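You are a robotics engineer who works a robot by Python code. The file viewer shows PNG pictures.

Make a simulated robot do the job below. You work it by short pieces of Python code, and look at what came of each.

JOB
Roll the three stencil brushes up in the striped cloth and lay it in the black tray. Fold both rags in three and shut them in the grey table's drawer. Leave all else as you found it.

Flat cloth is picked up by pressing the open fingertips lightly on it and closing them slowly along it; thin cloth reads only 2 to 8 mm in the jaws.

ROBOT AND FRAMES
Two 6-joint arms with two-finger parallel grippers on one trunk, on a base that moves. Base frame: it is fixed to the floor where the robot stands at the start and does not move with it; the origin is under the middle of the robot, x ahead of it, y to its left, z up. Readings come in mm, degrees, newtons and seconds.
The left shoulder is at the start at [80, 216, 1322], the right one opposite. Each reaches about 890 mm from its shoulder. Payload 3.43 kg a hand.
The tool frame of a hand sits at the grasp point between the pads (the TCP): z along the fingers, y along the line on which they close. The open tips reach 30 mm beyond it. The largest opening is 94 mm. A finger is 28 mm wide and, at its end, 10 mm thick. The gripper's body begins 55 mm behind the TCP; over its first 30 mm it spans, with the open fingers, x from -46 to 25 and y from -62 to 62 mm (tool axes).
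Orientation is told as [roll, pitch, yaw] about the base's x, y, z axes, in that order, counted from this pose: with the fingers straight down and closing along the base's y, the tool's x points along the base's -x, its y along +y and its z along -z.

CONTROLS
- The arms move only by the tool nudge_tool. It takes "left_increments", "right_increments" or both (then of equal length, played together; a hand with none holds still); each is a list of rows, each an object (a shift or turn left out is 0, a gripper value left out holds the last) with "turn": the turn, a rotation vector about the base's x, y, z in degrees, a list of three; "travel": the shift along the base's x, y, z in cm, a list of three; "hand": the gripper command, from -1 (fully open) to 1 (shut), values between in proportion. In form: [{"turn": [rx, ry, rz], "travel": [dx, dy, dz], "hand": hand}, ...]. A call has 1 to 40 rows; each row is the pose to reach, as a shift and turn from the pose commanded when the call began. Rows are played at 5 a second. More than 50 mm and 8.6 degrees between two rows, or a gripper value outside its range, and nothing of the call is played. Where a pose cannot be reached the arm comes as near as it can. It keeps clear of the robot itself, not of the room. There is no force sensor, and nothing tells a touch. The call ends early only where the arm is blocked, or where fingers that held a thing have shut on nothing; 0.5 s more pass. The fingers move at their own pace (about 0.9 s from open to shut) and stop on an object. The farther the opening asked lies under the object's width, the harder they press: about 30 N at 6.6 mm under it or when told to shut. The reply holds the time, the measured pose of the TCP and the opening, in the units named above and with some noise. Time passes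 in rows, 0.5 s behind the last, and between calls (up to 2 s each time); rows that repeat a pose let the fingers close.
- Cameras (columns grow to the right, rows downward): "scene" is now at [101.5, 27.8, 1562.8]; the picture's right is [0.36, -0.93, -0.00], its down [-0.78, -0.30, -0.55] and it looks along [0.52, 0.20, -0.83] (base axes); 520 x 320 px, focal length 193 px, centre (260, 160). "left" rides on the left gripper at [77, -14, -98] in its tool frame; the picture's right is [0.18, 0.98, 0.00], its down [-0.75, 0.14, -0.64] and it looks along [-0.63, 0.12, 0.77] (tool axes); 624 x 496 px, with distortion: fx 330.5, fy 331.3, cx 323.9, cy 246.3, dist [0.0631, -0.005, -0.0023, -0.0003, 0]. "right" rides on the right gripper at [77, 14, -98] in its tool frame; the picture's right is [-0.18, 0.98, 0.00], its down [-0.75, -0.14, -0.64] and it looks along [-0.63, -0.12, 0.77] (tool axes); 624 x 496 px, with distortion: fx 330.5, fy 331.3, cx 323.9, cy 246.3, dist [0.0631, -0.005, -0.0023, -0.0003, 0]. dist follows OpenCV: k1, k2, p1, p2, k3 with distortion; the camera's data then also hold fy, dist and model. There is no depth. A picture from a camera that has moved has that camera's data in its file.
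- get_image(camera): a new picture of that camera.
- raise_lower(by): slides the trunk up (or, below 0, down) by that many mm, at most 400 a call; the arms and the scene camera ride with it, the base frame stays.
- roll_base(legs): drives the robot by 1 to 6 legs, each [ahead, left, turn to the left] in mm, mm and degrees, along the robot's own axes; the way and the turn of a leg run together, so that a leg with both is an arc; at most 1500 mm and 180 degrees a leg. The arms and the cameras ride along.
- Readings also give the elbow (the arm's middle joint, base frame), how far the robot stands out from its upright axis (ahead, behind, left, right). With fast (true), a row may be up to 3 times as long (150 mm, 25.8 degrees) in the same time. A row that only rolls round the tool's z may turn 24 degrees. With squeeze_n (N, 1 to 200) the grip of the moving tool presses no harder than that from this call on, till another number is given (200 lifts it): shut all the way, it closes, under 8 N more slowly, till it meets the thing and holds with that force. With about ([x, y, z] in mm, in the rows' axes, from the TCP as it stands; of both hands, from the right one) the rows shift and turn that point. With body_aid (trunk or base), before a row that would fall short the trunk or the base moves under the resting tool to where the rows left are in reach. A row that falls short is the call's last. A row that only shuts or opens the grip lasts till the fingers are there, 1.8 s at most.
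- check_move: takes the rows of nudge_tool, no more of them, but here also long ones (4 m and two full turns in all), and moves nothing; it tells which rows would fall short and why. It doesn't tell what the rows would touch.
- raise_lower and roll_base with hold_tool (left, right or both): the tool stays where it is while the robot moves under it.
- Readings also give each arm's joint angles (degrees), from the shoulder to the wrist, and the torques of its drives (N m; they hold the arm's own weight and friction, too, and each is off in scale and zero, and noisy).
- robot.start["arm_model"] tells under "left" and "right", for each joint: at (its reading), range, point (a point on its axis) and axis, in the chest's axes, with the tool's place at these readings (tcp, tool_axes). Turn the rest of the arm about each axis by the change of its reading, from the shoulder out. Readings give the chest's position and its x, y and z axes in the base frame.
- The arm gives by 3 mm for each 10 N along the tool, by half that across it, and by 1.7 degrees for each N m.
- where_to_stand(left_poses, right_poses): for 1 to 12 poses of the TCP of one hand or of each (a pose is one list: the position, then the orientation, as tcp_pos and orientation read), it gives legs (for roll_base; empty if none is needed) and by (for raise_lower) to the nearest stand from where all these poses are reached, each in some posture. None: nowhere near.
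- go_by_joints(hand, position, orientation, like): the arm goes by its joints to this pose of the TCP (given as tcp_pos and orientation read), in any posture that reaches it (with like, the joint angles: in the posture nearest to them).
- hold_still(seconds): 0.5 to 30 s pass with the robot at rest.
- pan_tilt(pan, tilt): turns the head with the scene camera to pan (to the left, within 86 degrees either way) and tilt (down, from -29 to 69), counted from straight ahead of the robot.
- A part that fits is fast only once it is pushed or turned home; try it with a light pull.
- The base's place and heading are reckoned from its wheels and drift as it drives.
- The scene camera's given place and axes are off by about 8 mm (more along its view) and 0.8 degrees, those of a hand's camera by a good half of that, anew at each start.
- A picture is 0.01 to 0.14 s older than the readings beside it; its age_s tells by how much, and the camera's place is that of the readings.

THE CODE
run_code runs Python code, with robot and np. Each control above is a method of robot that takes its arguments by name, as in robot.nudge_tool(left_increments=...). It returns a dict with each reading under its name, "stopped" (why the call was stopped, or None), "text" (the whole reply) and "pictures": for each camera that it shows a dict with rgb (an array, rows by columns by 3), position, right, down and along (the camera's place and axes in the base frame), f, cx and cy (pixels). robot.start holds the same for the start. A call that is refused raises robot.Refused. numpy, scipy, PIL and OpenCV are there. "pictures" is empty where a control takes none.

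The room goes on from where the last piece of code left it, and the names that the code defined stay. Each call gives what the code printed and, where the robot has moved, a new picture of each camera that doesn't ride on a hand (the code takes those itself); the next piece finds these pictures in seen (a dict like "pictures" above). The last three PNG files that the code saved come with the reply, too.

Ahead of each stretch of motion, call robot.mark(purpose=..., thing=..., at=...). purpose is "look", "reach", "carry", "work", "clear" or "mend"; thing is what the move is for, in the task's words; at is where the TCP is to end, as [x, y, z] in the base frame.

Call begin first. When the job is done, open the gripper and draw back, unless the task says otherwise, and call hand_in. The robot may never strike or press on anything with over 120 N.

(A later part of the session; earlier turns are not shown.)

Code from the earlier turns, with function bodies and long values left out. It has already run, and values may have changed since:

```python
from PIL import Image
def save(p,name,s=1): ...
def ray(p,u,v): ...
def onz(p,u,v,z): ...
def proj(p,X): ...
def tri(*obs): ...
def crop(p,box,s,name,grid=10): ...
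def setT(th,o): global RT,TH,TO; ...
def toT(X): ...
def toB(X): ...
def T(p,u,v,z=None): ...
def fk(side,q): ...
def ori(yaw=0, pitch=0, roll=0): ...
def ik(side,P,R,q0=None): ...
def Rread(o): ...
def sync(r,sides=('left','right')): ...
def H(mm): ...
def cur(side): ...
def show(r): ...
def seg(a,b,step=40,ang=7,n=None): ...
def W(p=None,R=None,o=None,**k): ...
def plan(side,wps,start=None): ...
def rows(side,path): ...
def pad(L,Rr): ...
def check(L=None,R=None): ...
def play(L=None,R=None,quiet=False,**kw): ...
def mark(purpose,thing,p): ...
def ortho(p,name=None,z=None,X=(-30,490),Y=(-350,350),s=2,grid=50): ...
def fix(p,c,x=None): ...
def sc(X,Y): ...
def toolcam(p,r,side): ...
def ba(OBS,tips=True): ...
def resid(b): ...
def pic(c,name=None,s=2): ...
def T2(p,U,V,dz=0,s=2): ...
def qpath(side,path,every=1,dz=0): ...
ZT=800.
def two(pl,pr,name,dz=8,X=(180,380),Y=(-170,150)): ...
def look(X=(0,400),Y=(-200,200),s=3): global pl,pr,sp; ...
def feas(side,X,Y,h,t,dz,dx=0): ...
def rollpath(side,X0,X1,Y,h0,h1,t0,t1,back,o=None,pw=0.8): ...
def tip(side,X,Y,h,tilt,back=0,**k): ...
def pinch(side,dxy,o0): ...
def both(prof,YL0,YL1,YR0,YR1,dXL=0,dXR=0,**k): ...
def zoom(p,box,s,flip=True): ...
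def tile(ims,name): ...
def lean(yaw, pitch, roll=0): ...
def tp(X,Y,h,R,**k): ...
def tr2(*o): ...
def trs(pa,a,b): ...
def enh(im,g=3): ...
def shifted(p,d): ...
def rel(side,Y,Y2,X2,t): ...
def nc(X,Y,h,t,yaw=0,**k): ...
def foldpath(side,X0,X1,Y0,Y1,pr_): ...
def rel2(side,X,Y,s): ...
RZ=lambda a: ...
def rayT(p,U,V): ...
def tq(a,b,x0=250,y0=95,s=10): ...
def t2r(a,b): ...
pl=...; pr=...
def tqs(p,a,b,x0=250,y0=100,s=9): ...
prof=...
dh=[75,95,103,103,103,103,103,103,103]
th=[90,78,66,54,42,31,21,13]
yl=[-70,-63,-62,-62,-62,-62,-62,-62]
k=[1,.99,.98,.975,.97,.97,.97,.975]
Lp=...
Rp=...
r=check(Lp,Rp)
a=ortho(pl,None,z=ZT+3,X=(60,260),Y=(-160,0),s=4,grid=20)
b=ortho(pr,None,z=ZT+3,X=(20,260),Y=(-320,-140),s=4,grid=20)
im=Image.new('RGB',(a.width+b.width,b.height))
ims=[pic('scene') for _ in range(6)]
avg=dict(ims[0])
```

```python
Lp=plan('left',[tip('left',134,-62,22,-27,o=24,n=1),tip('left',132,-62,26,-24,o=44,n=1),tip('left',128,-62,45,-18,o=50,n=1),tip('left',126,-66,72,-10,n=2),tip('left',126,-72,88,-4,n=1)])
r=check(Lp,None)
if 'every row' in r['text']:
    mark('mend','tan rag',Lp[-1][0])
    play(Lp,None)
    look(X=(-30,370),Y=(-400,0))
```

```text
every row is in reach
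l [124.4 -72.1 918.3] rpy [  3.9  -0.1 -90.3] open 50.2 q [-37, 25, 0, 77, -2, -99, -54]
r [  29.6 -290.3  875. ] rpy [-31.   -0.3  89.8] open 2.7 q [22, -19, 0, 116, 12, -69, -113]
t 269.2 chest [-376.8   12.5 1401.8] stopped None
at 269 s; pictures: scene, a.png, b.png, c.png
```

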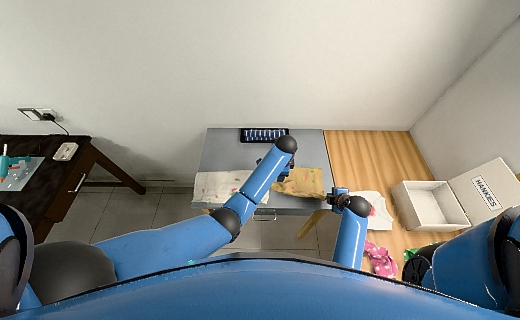

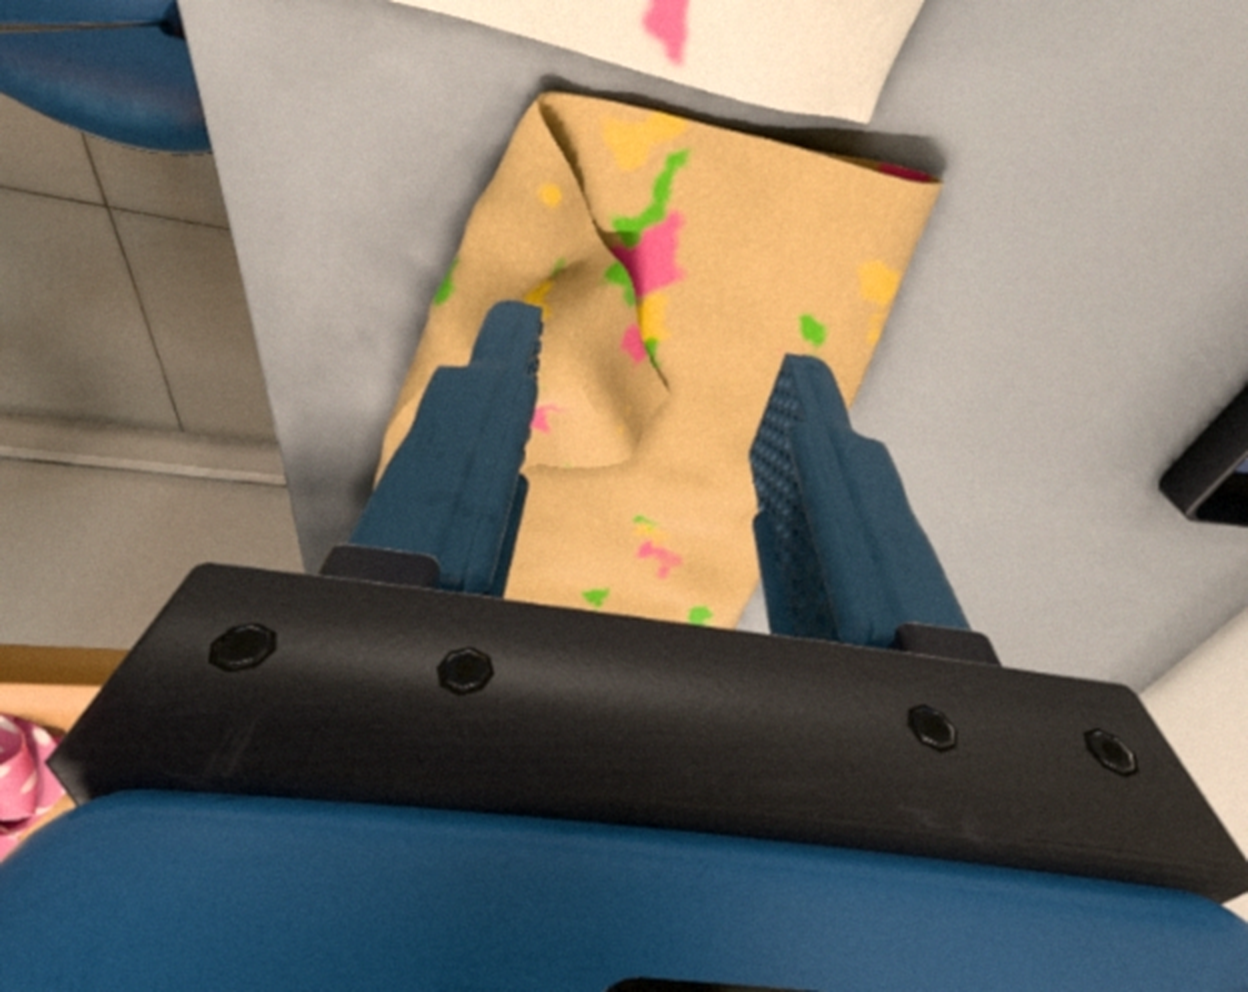

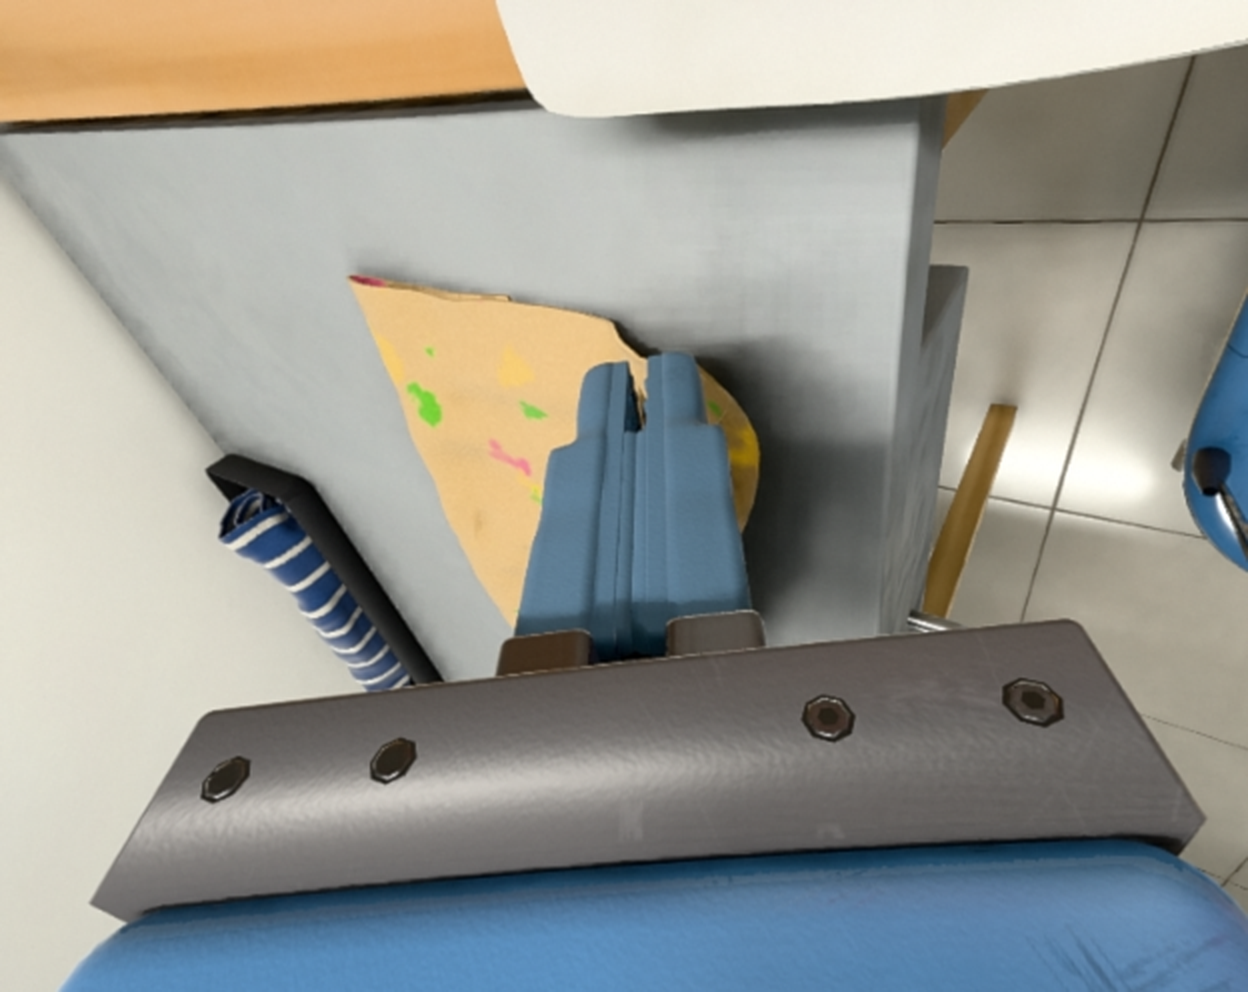

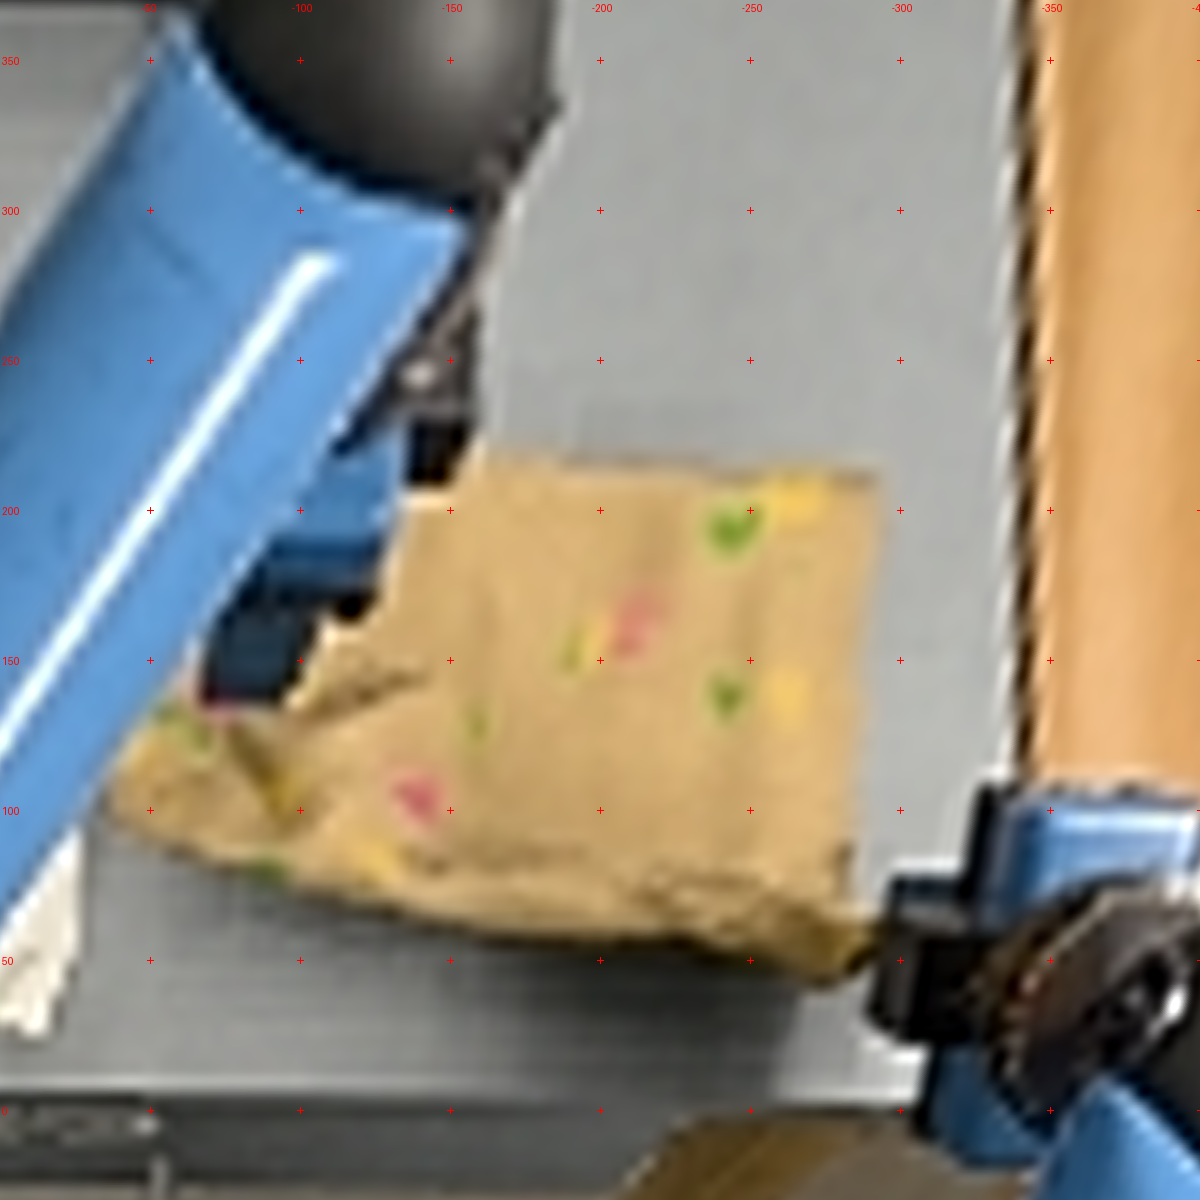

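```python
ims=[pic('left') for _ in range(4)]
av=np.mean([i['rgb'].astype(float) for i in ims],0)
c=av[30:300,170:480];g=c.mean();c=np.clip((c-c.mean((0,1)))*1.8+c.mean((0,1))*0.85,0,255).astype('u1')
Image.fromarray(c).resize((1240,1080),Image.BICUBIC).save('a.png')
q=dict(ims[0]);q['rgb']=av.round().astype('u1')
ortho(q,'b.png',z=ZT+8,X=(40,240),Y=(-220,-20),s=5,grid=20)
ims=[pic('scene') for _ in range(8)]
avg=dict(ims[0]);avg['rgb']=np.mean([i['rgb'].astype(float) for i in ims],0).round().astype('u1')
Image.fromarray(avg['rgb'][162:204,266:332]).resize((1320,840),Image.LANCZOS).save('c.png')
print(T2(pl,668,390,6),T2(pl,668,390,15))
```

```text
[ 146.4 -121.2  806. ] [ 144.5 -115.9  815. ]
at 269 s; pictures: a.png, b.png, c.png
```

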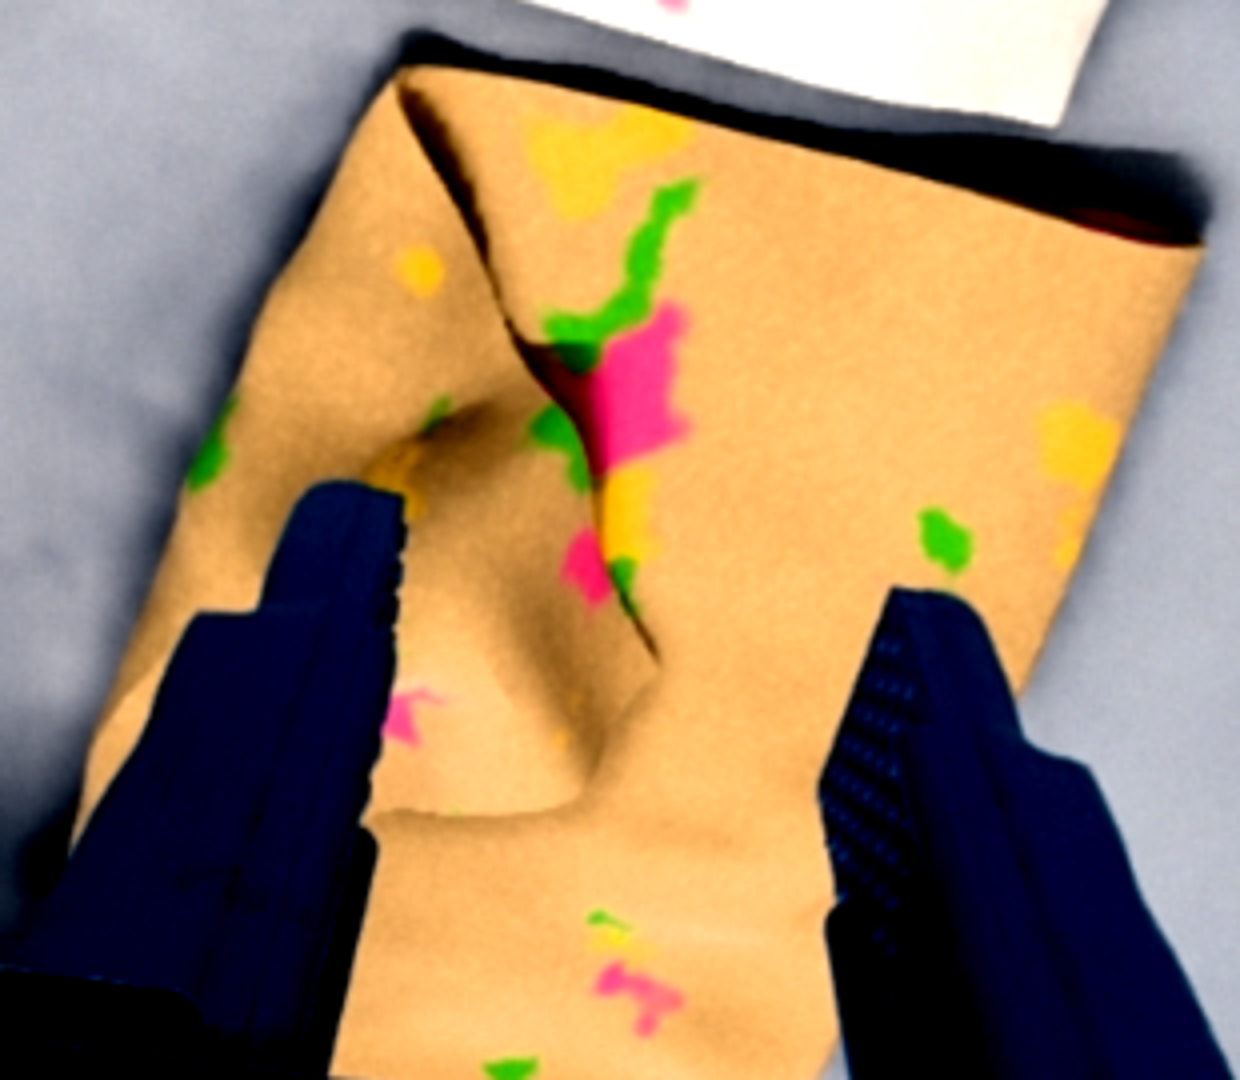

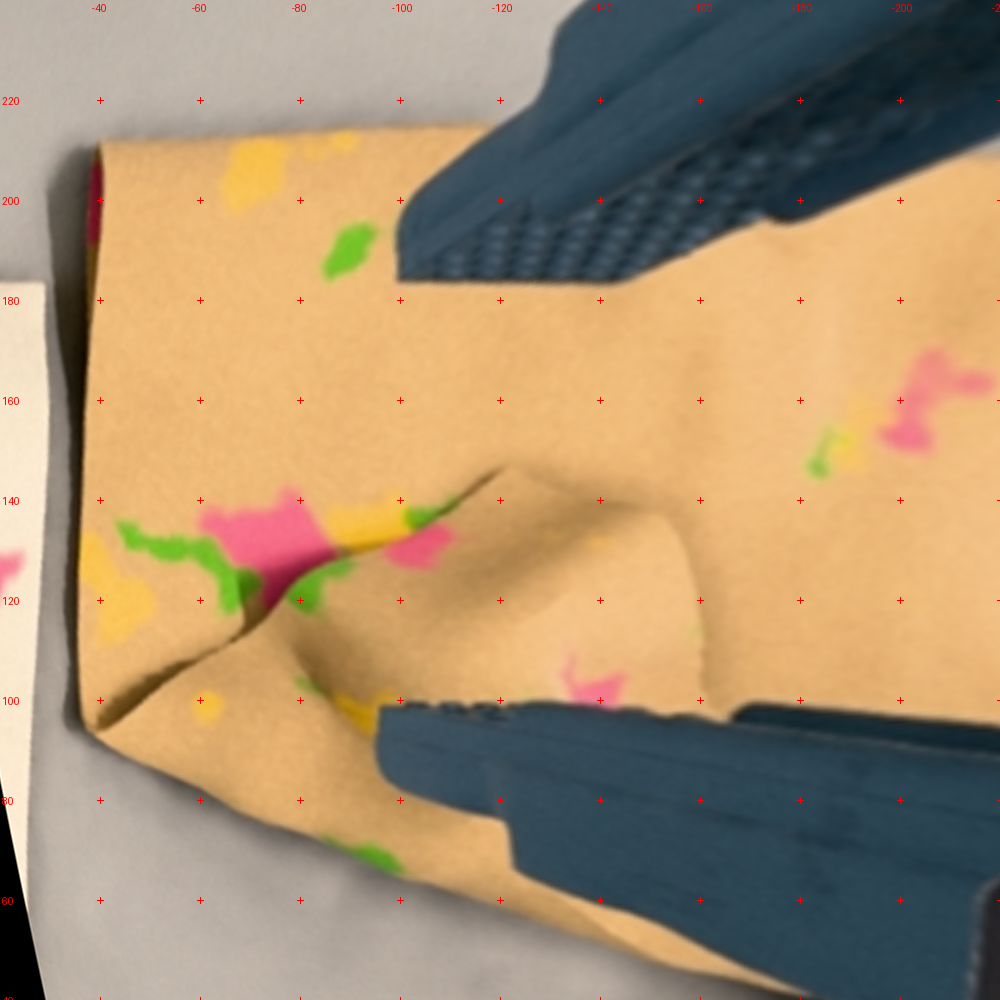

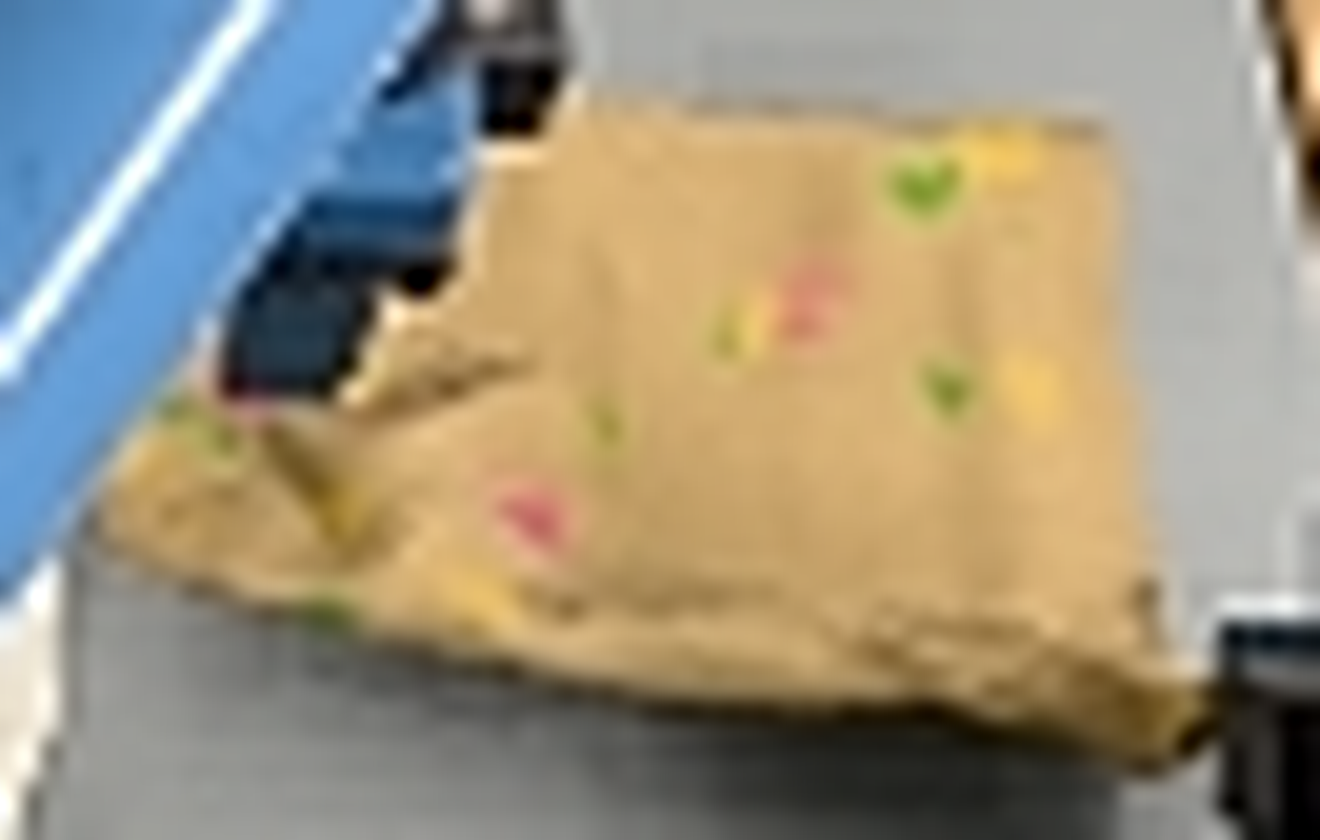

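```python
pl0=pl
RK=ori(-78,0)
Lp=plan('left',[tp(130,-124,48,RK,o=46,n=3)])
r=check(Lp,None)
if 'every row' in r['text']:
    mark('reach','tan rag',Lp[-1][0])
    play(Lp,None)
    ims=[pic('left') for _ in range(4)];pl=ims[0]
    av=np.mean([i['rgb'].astype(float) for i in ims],0)
    c=np.clip((av-av[100:200,250:400].mean((0,1)))*1.6+av[100:200,250:400].mean((0,1))*0.85,0,255).astype('u1')
    Image.fromarray(c).resize((1248,992),Image.BICUBIC).save('a.png')
```

```text
every row is in reach
l [ 130.4 -123.8  877.8] rpy [  0.    0.2 -78.1] open 47.2 q [-40, 35, 0, 54, 0, -89, -39]
r [  29.3 -289.8  875.2] rpy [-31.   -0.3  89.8] open 2.7 q [22, -19, 0, 116, 12, -69, -113]
t 270.3 chest [-377.    12.8 1401.8] stopped None
at 270 s; pictures: scene, a.png
```

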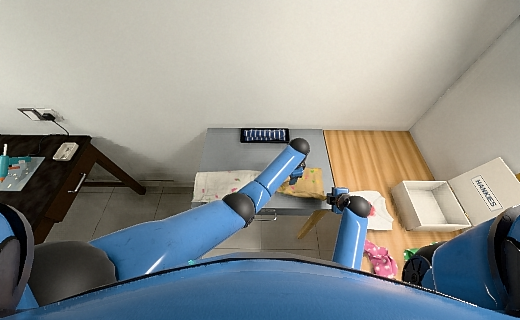

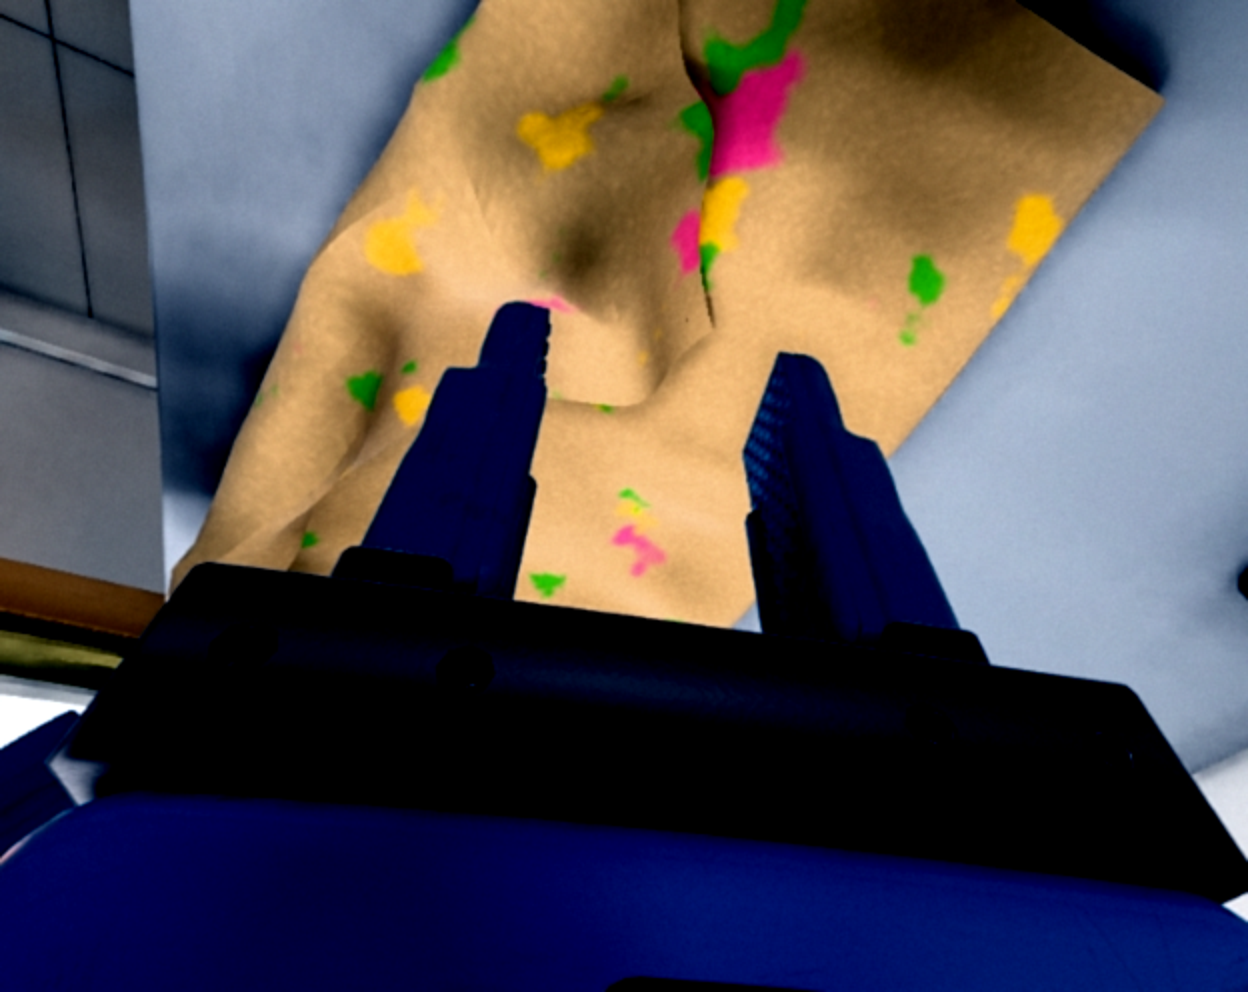

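```python
for nm,a,b in [('corner',(668,390),(713,328)),('ridge end',(633,459),(648,402)),('small yel',(621,430),(643,359)),('green edge',(568,466),(605,408)),('pink flap',(632,343),(688,242)),('green flap',(617,273),(696,120)),('pink near',(550,413),(555,305)),('B green',(813,330),(926,278)),('B small',(643,521),(630,496)),('B pink',(660,557),(638,549))]:
    print(nm,*tr2((pl0,*a),(pl,*b)))
```

```text
corner [ 148.6 -126.   798.6] [0.6, 0.6]
ridge end [ 136.7 -143.7  819.8] [0.0, 0.0]
small yel [ 130.9 -133.9  816.6] [0.2, 0.2]
green edge [ 114.8 -117.8  866.1] [4.8, 4.8]
pink flap [ 130.9 -105.5  805. ] [0.5, 0.5]
green flap [121.3 -80.7 808.3] [0.1, 0.1]
pink near [ 105.  -125.8  823.3] [0.1, 0.1]
B green [190.7 -90.1 807. ] [0.1, 0.1]
B small [ 150.6 -193.1  798.7] [0.1, 0.1]
B pink [ 164.  -218.9  794.7] [0.2, 0.2]
at 270 s; pictures: none, as the robot has not moved
```

```python
Lp=plan('left',[tp(134,-130,24,RK,o=40,n=1),tp(134,-130,11,RK,n=1),tp(134,-130,6.5,RK,n=1)])
r=check(Lp,None)
if 'every row' in r['text']:
    mark('reach','tan rag',Lp[-1][0])
    play(Lp,None)
    mark('work','tan rag',Lp[-1][0])
    play(pinch('left',(5,1),40),None,squeeze_n=20)
    Lp=plan('left',[tp(134,-124,26,ori(-80,-3),n=1),tp(122,-110,52,ori(-83,-8),n=1),tp(108,-92,78,ori(-86,-14),n=1)])
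    play(Lp,None)
    look(X=(-30,370),Y=(-400,0))
```

```text
every row is in reach
l [ 134.5 -130.   837. ] rpy [ -0.2  -0.2 -78.1] open 40.2 q [-40, 40, 0, 38, 0, -78, -39]
r [  29.3 -289.7  875.4] rpy [-31.   -0.3  89.8] open 2.7 q [22, -19, 0, 116, 12, -69, -113]
t 271.3 chest [-377.1   12.8 1401.8] stopped None
l [ 139.8 -128.5  837. ] rpy [ -0.3  -0.1 -78.1] open 0.0 q [-39, 41, 0, 36, 0, -77, -39]
r [  29.4 -290.   875.2] rpy [-31.   -0.3  89.8] open 2.7 q [22, -19, 0, 116, 12, -69, -113]
t 279.4 chest [-376.9   12.5 1401.8] stopped None
l [100.5 -91.  907. ] rpy [ 13.8  -1.  -86.3] open 0.0 q [-43, 20, 0, 83, -9, -92, -45]
r [  28.9 -289.5  875.4] rpy [-31.1  -0.3  89.8] open 2.7 q [22, -19, 0, 116, 12, -69, -113]
t 280.5 chest [-377.8   13.3 1401.8] stopped None
at 280 s; pictures: scene, a.png, b.png, c.png
```

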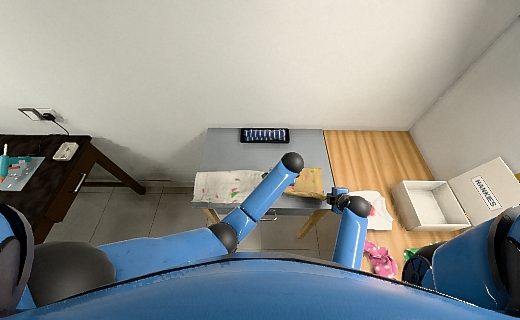

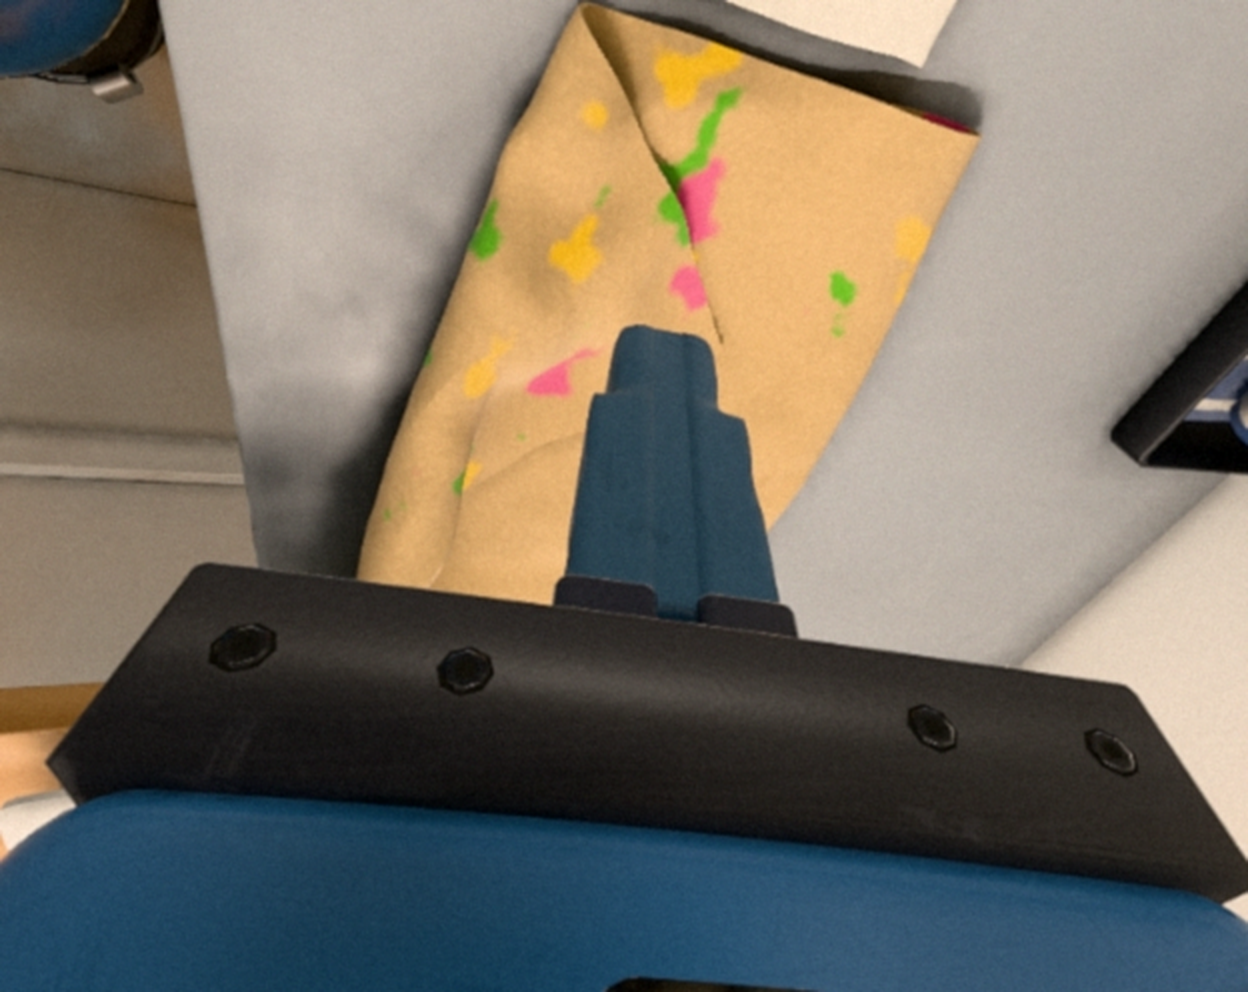

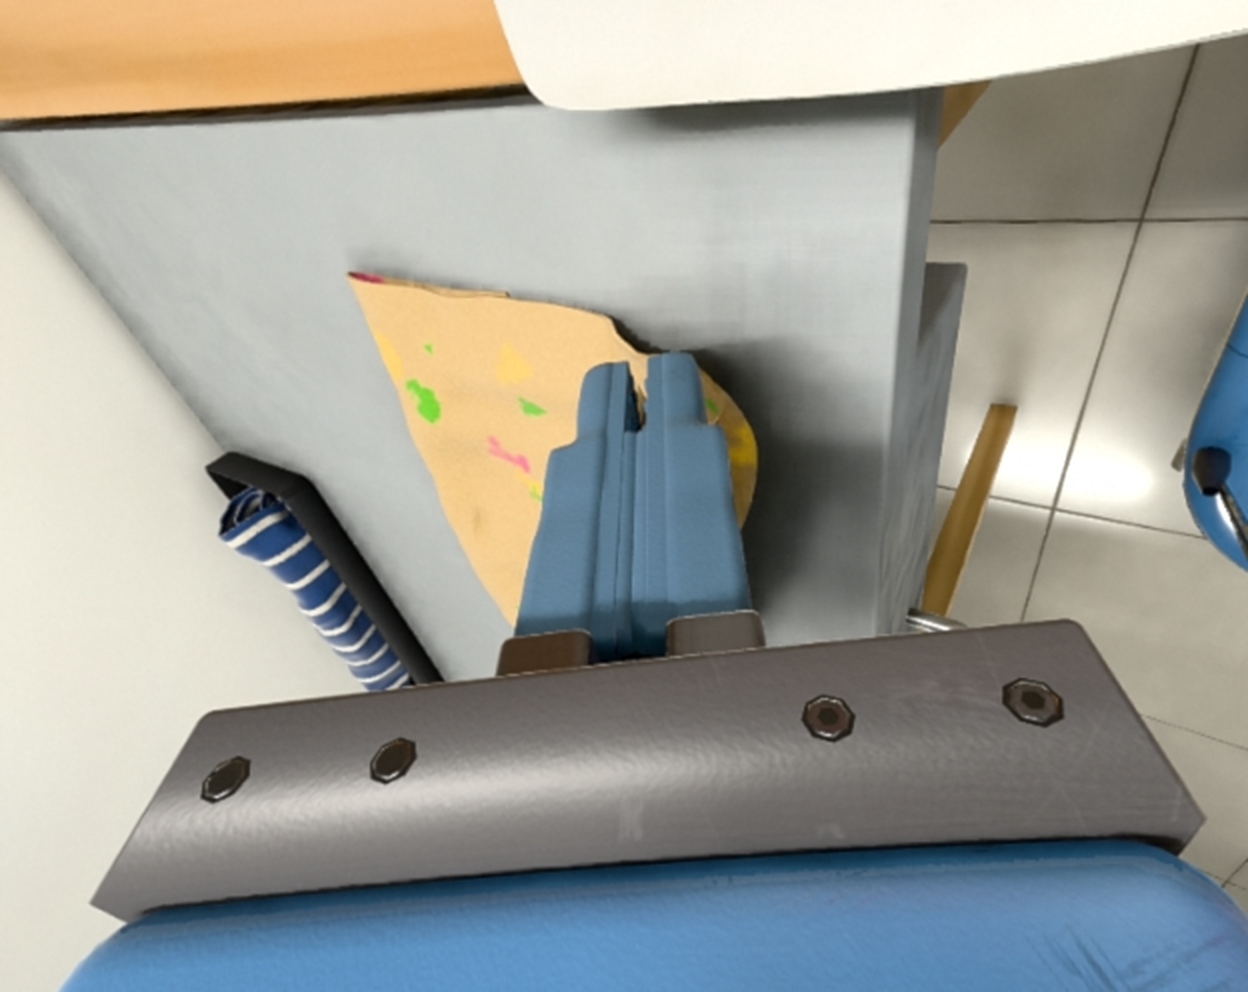

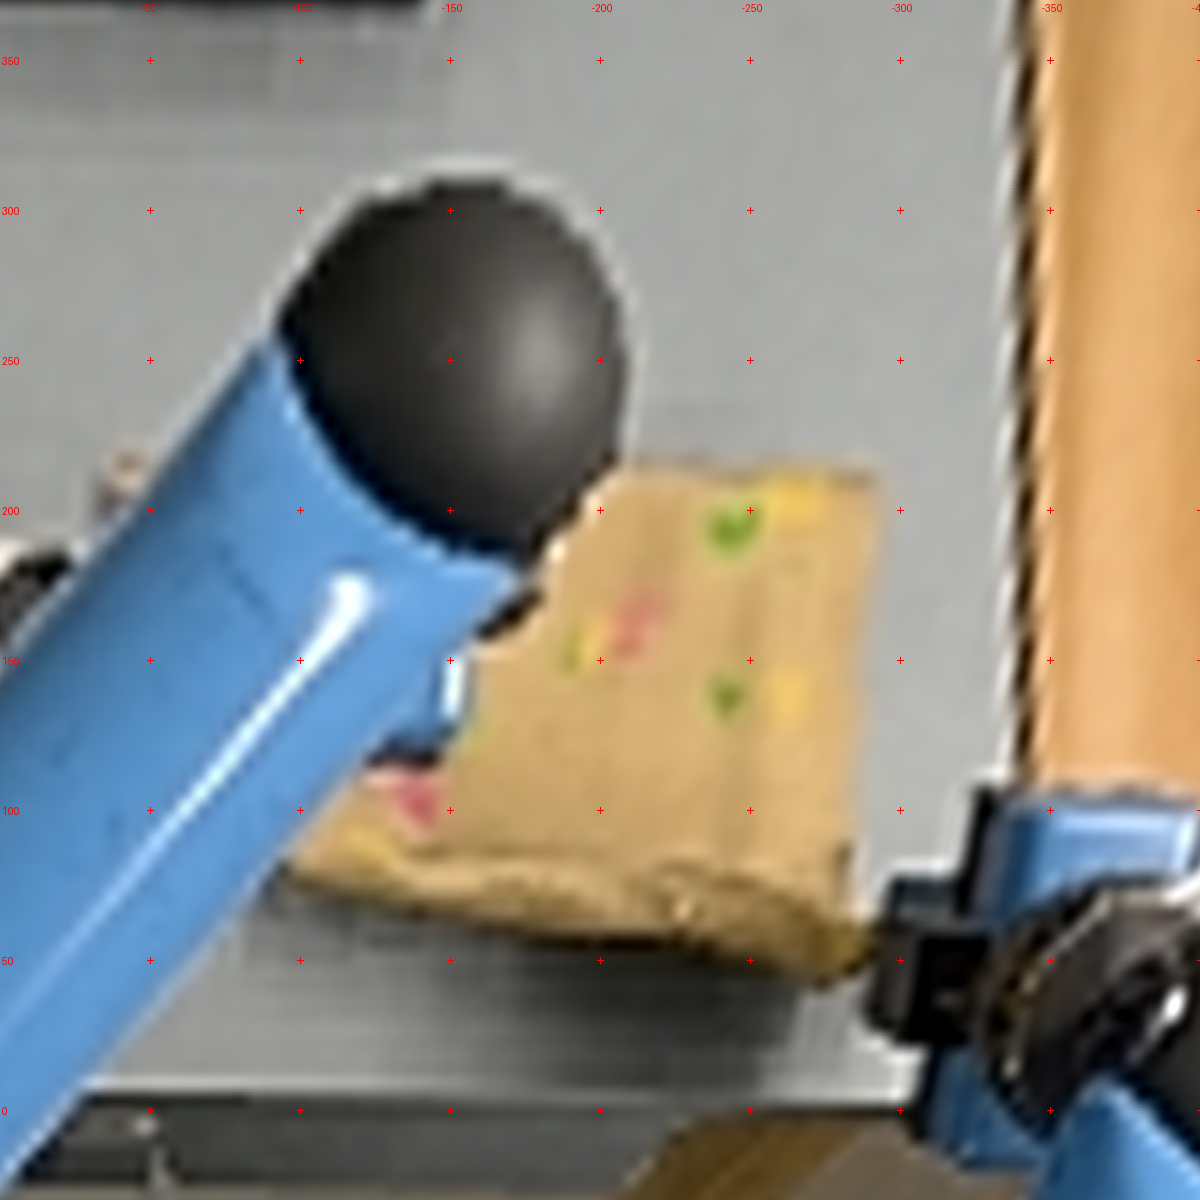

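```python
a=ortho(pl,'a.png',z=ZT+6,X=(40,240),Y=(-160,0),s=5,grid=20)
Lp=plan('left',[tip('left',92,-62,45,0,o=40,n=2),tip('left',90,-56,14,0,n=1),tip('left',90,-56,4,0,n=1),tip('left',90,-56,0,0,n=1)])
r=check(Lp,None)
if 'every row' in r['text']:
    mark('mend','tan rag',Lp[-1][0])
    play(Lp,None)
    pl=pic('left','b.png')
```

```text
every row is in reach
l [ 90.4 -56.1 833.1] rpy [  0.1  -0.2 -90.3] open 39.7 q [-36, 21, 0, 69, 0, -90, -54]
r [  28.9 -289.8  875.3] rpy [-31.1  -0.3  89.8] open 2.7 q [22, -19, 0, 116, 12, -69, -113]
t 281.7 chest [-377.8   12.7 1402. ] stopped None
at 282 s; pictures: scene, a.png, b.png
```

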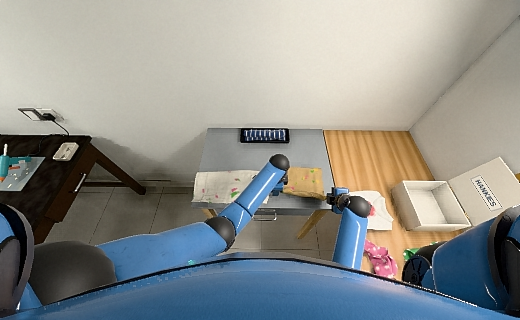

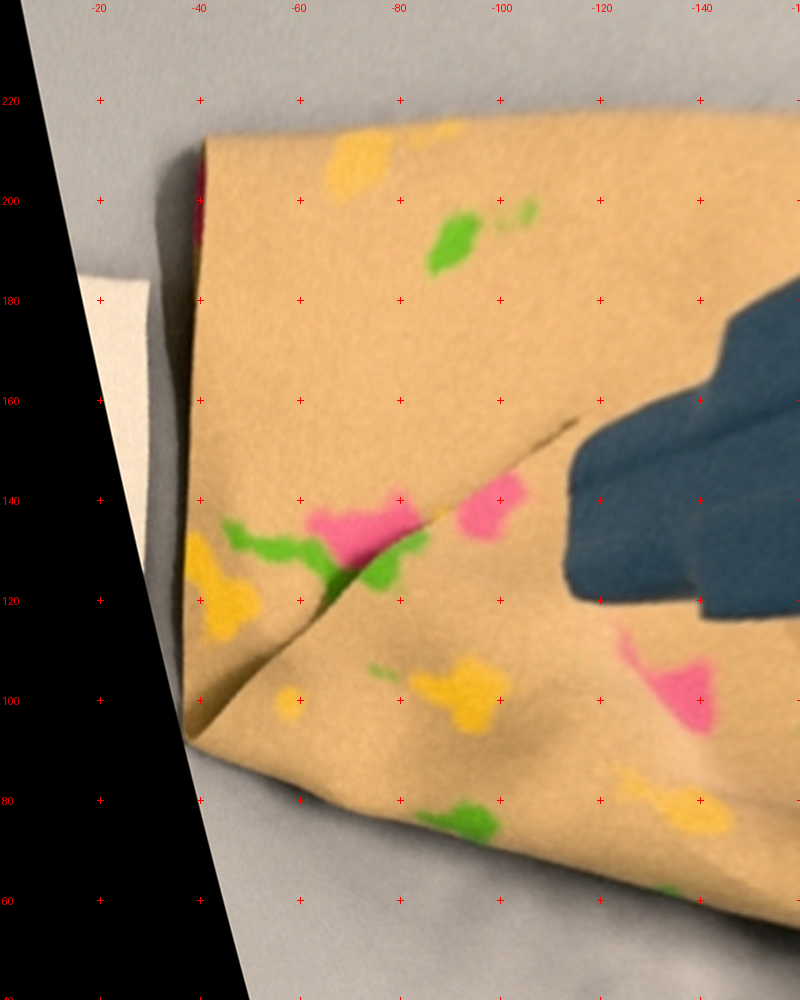

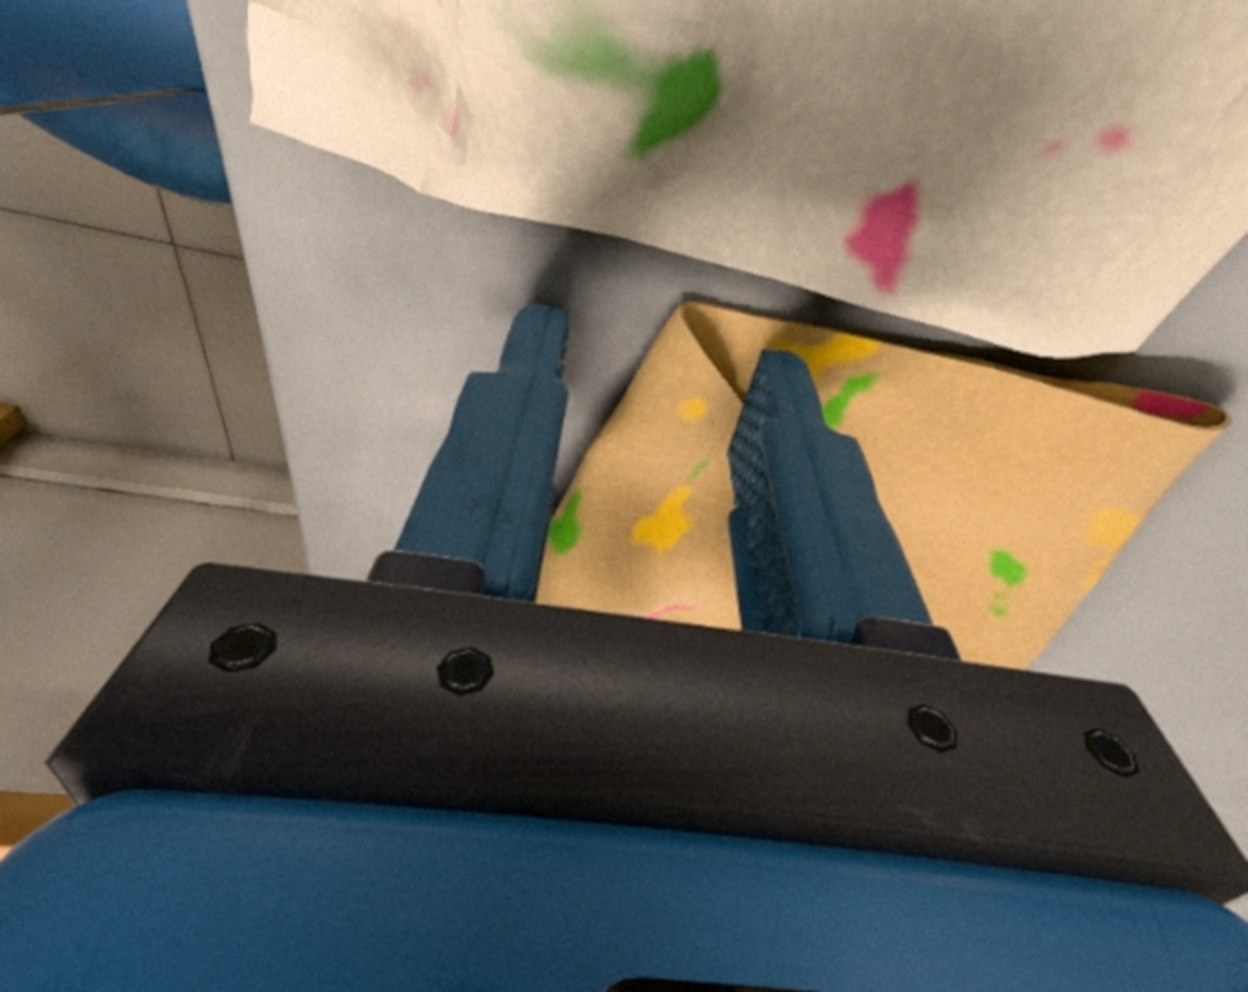

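```python
mark('mend','tan rag',[106,-56,832])
r=play(pinch('left',(16,0),40),None,squeeze_n=20)
pl=pic('left','a.png')
```

```text
l [107.1 -56.2 833.2] rpy [  0.5  -0.3 -90.2] open 2.7 q [-35, 23, 0, 65, 0, -88, -55]
r [  29.1 -289.8  875.2] rpy [-31.1  -0.3  89.8] open 2.7 q [22, -19, 0, 116, 12, -69, -113]
t 284.1 chest [-377.4   12.8 1401.8] stopped None
at 284 s; pictures: scene, a.png
```

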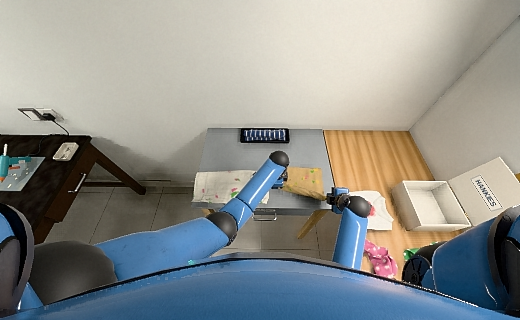

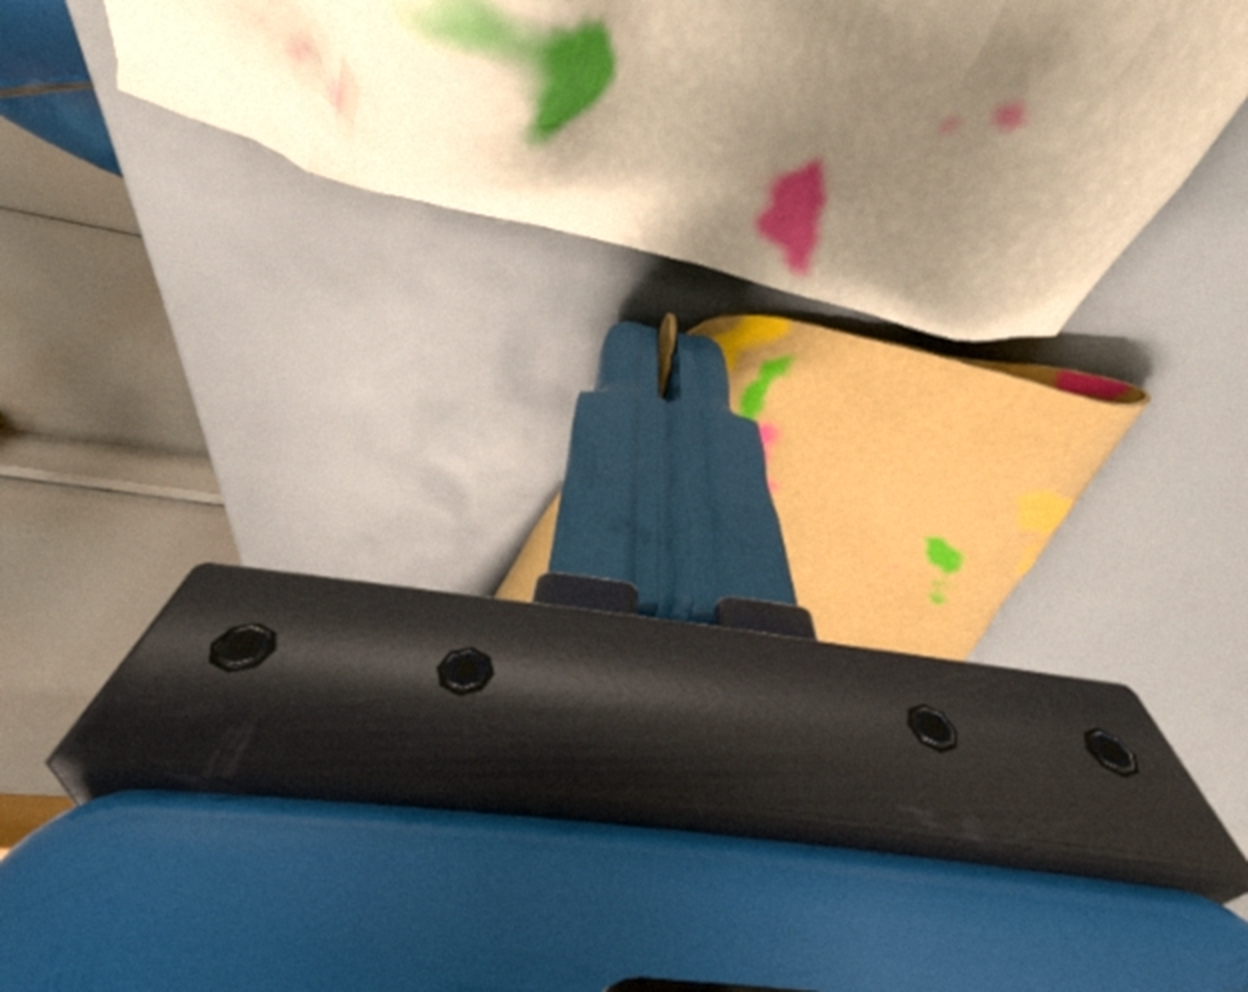

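```python
up=[(108,-57,14,-4, 48,-291,72,-33),(108,-60,42,-10, 54,-293,112,-36),(104,-65,74,-16, 62,-296,155,-39),(98,-70,108,-21, 70,-299,198,-42),(90,-75,142,-25, 76,-301,240,-45),(80,-78,176,-28, 76,-302,282,-48),(66,-78,204,-30, 66,-302,316,-50),(52,-78,214,-31, 52,-302,326,-51)]
Lp=plan('left',[tip('left',*u[:4],n=1) for u in up]);Rp=plan('right',[tip('right',*u[4:],n=1) for u in up])
r=check(Lp,Rp)
if 'every row' in r['text']:
    mark('mend','tan rag',Lp[-1][0])
    play(Lp,Rp)
    look(X=(-30,370),Y=(-400,0))
```

```text
right hand would fall short: row 7, 8 (row 7: joint 3 at its end (1 is at the shoulder); short by 28.0 mm and 2.0 degrees; no clear posture reaches the last pose from here; it does with the base 0.0 mm ahead and 100.0 to the left; it does with the tool turned by [17.0, 7.0, 23.0] degrees about the base axes; with body_aid the robot looks for a place from which the rows are in reach)
at 284 s; pictures: scene
```

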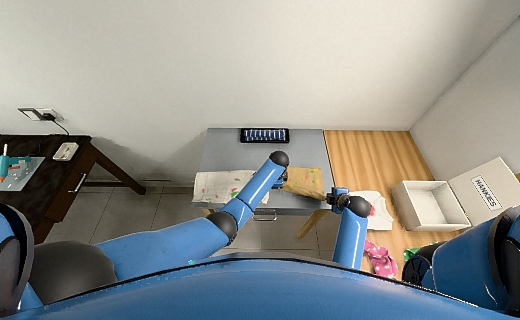

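```python
yw=[0,4,9,15,21,27,32,35]
Rp=plan('right',[tp(u[4],u[5],u[6],RZ(a)@ori(90,u[7]),n=1) for u,a in zip(up,yw)])
r=check(Lp,Rp)
if 'every row' in r['text']:
    mark('mend','tan rag',Lp[-1][0])
    play(Lp,Rp)
    look(X=(-30,370),Y=(-400,0))
```

```text
every row is in reach
l [  35.9  -77.8 1040.7] rpy [ 30.9   0.1 -90. ] open 2.7 q [-54, 11, 0, 116, -25, -106, -49]
r [  33.8 -314.5 1144.5] rpy [-50.9  -0.4 125.1] open 2.7 q [46, 4, 0, 138, 58, -115, -131]
t 286.2 chest [-377.4   12.5 1401.8] stopped None
at 289 s; pictures: scene, a.png, b.png, c.png
```

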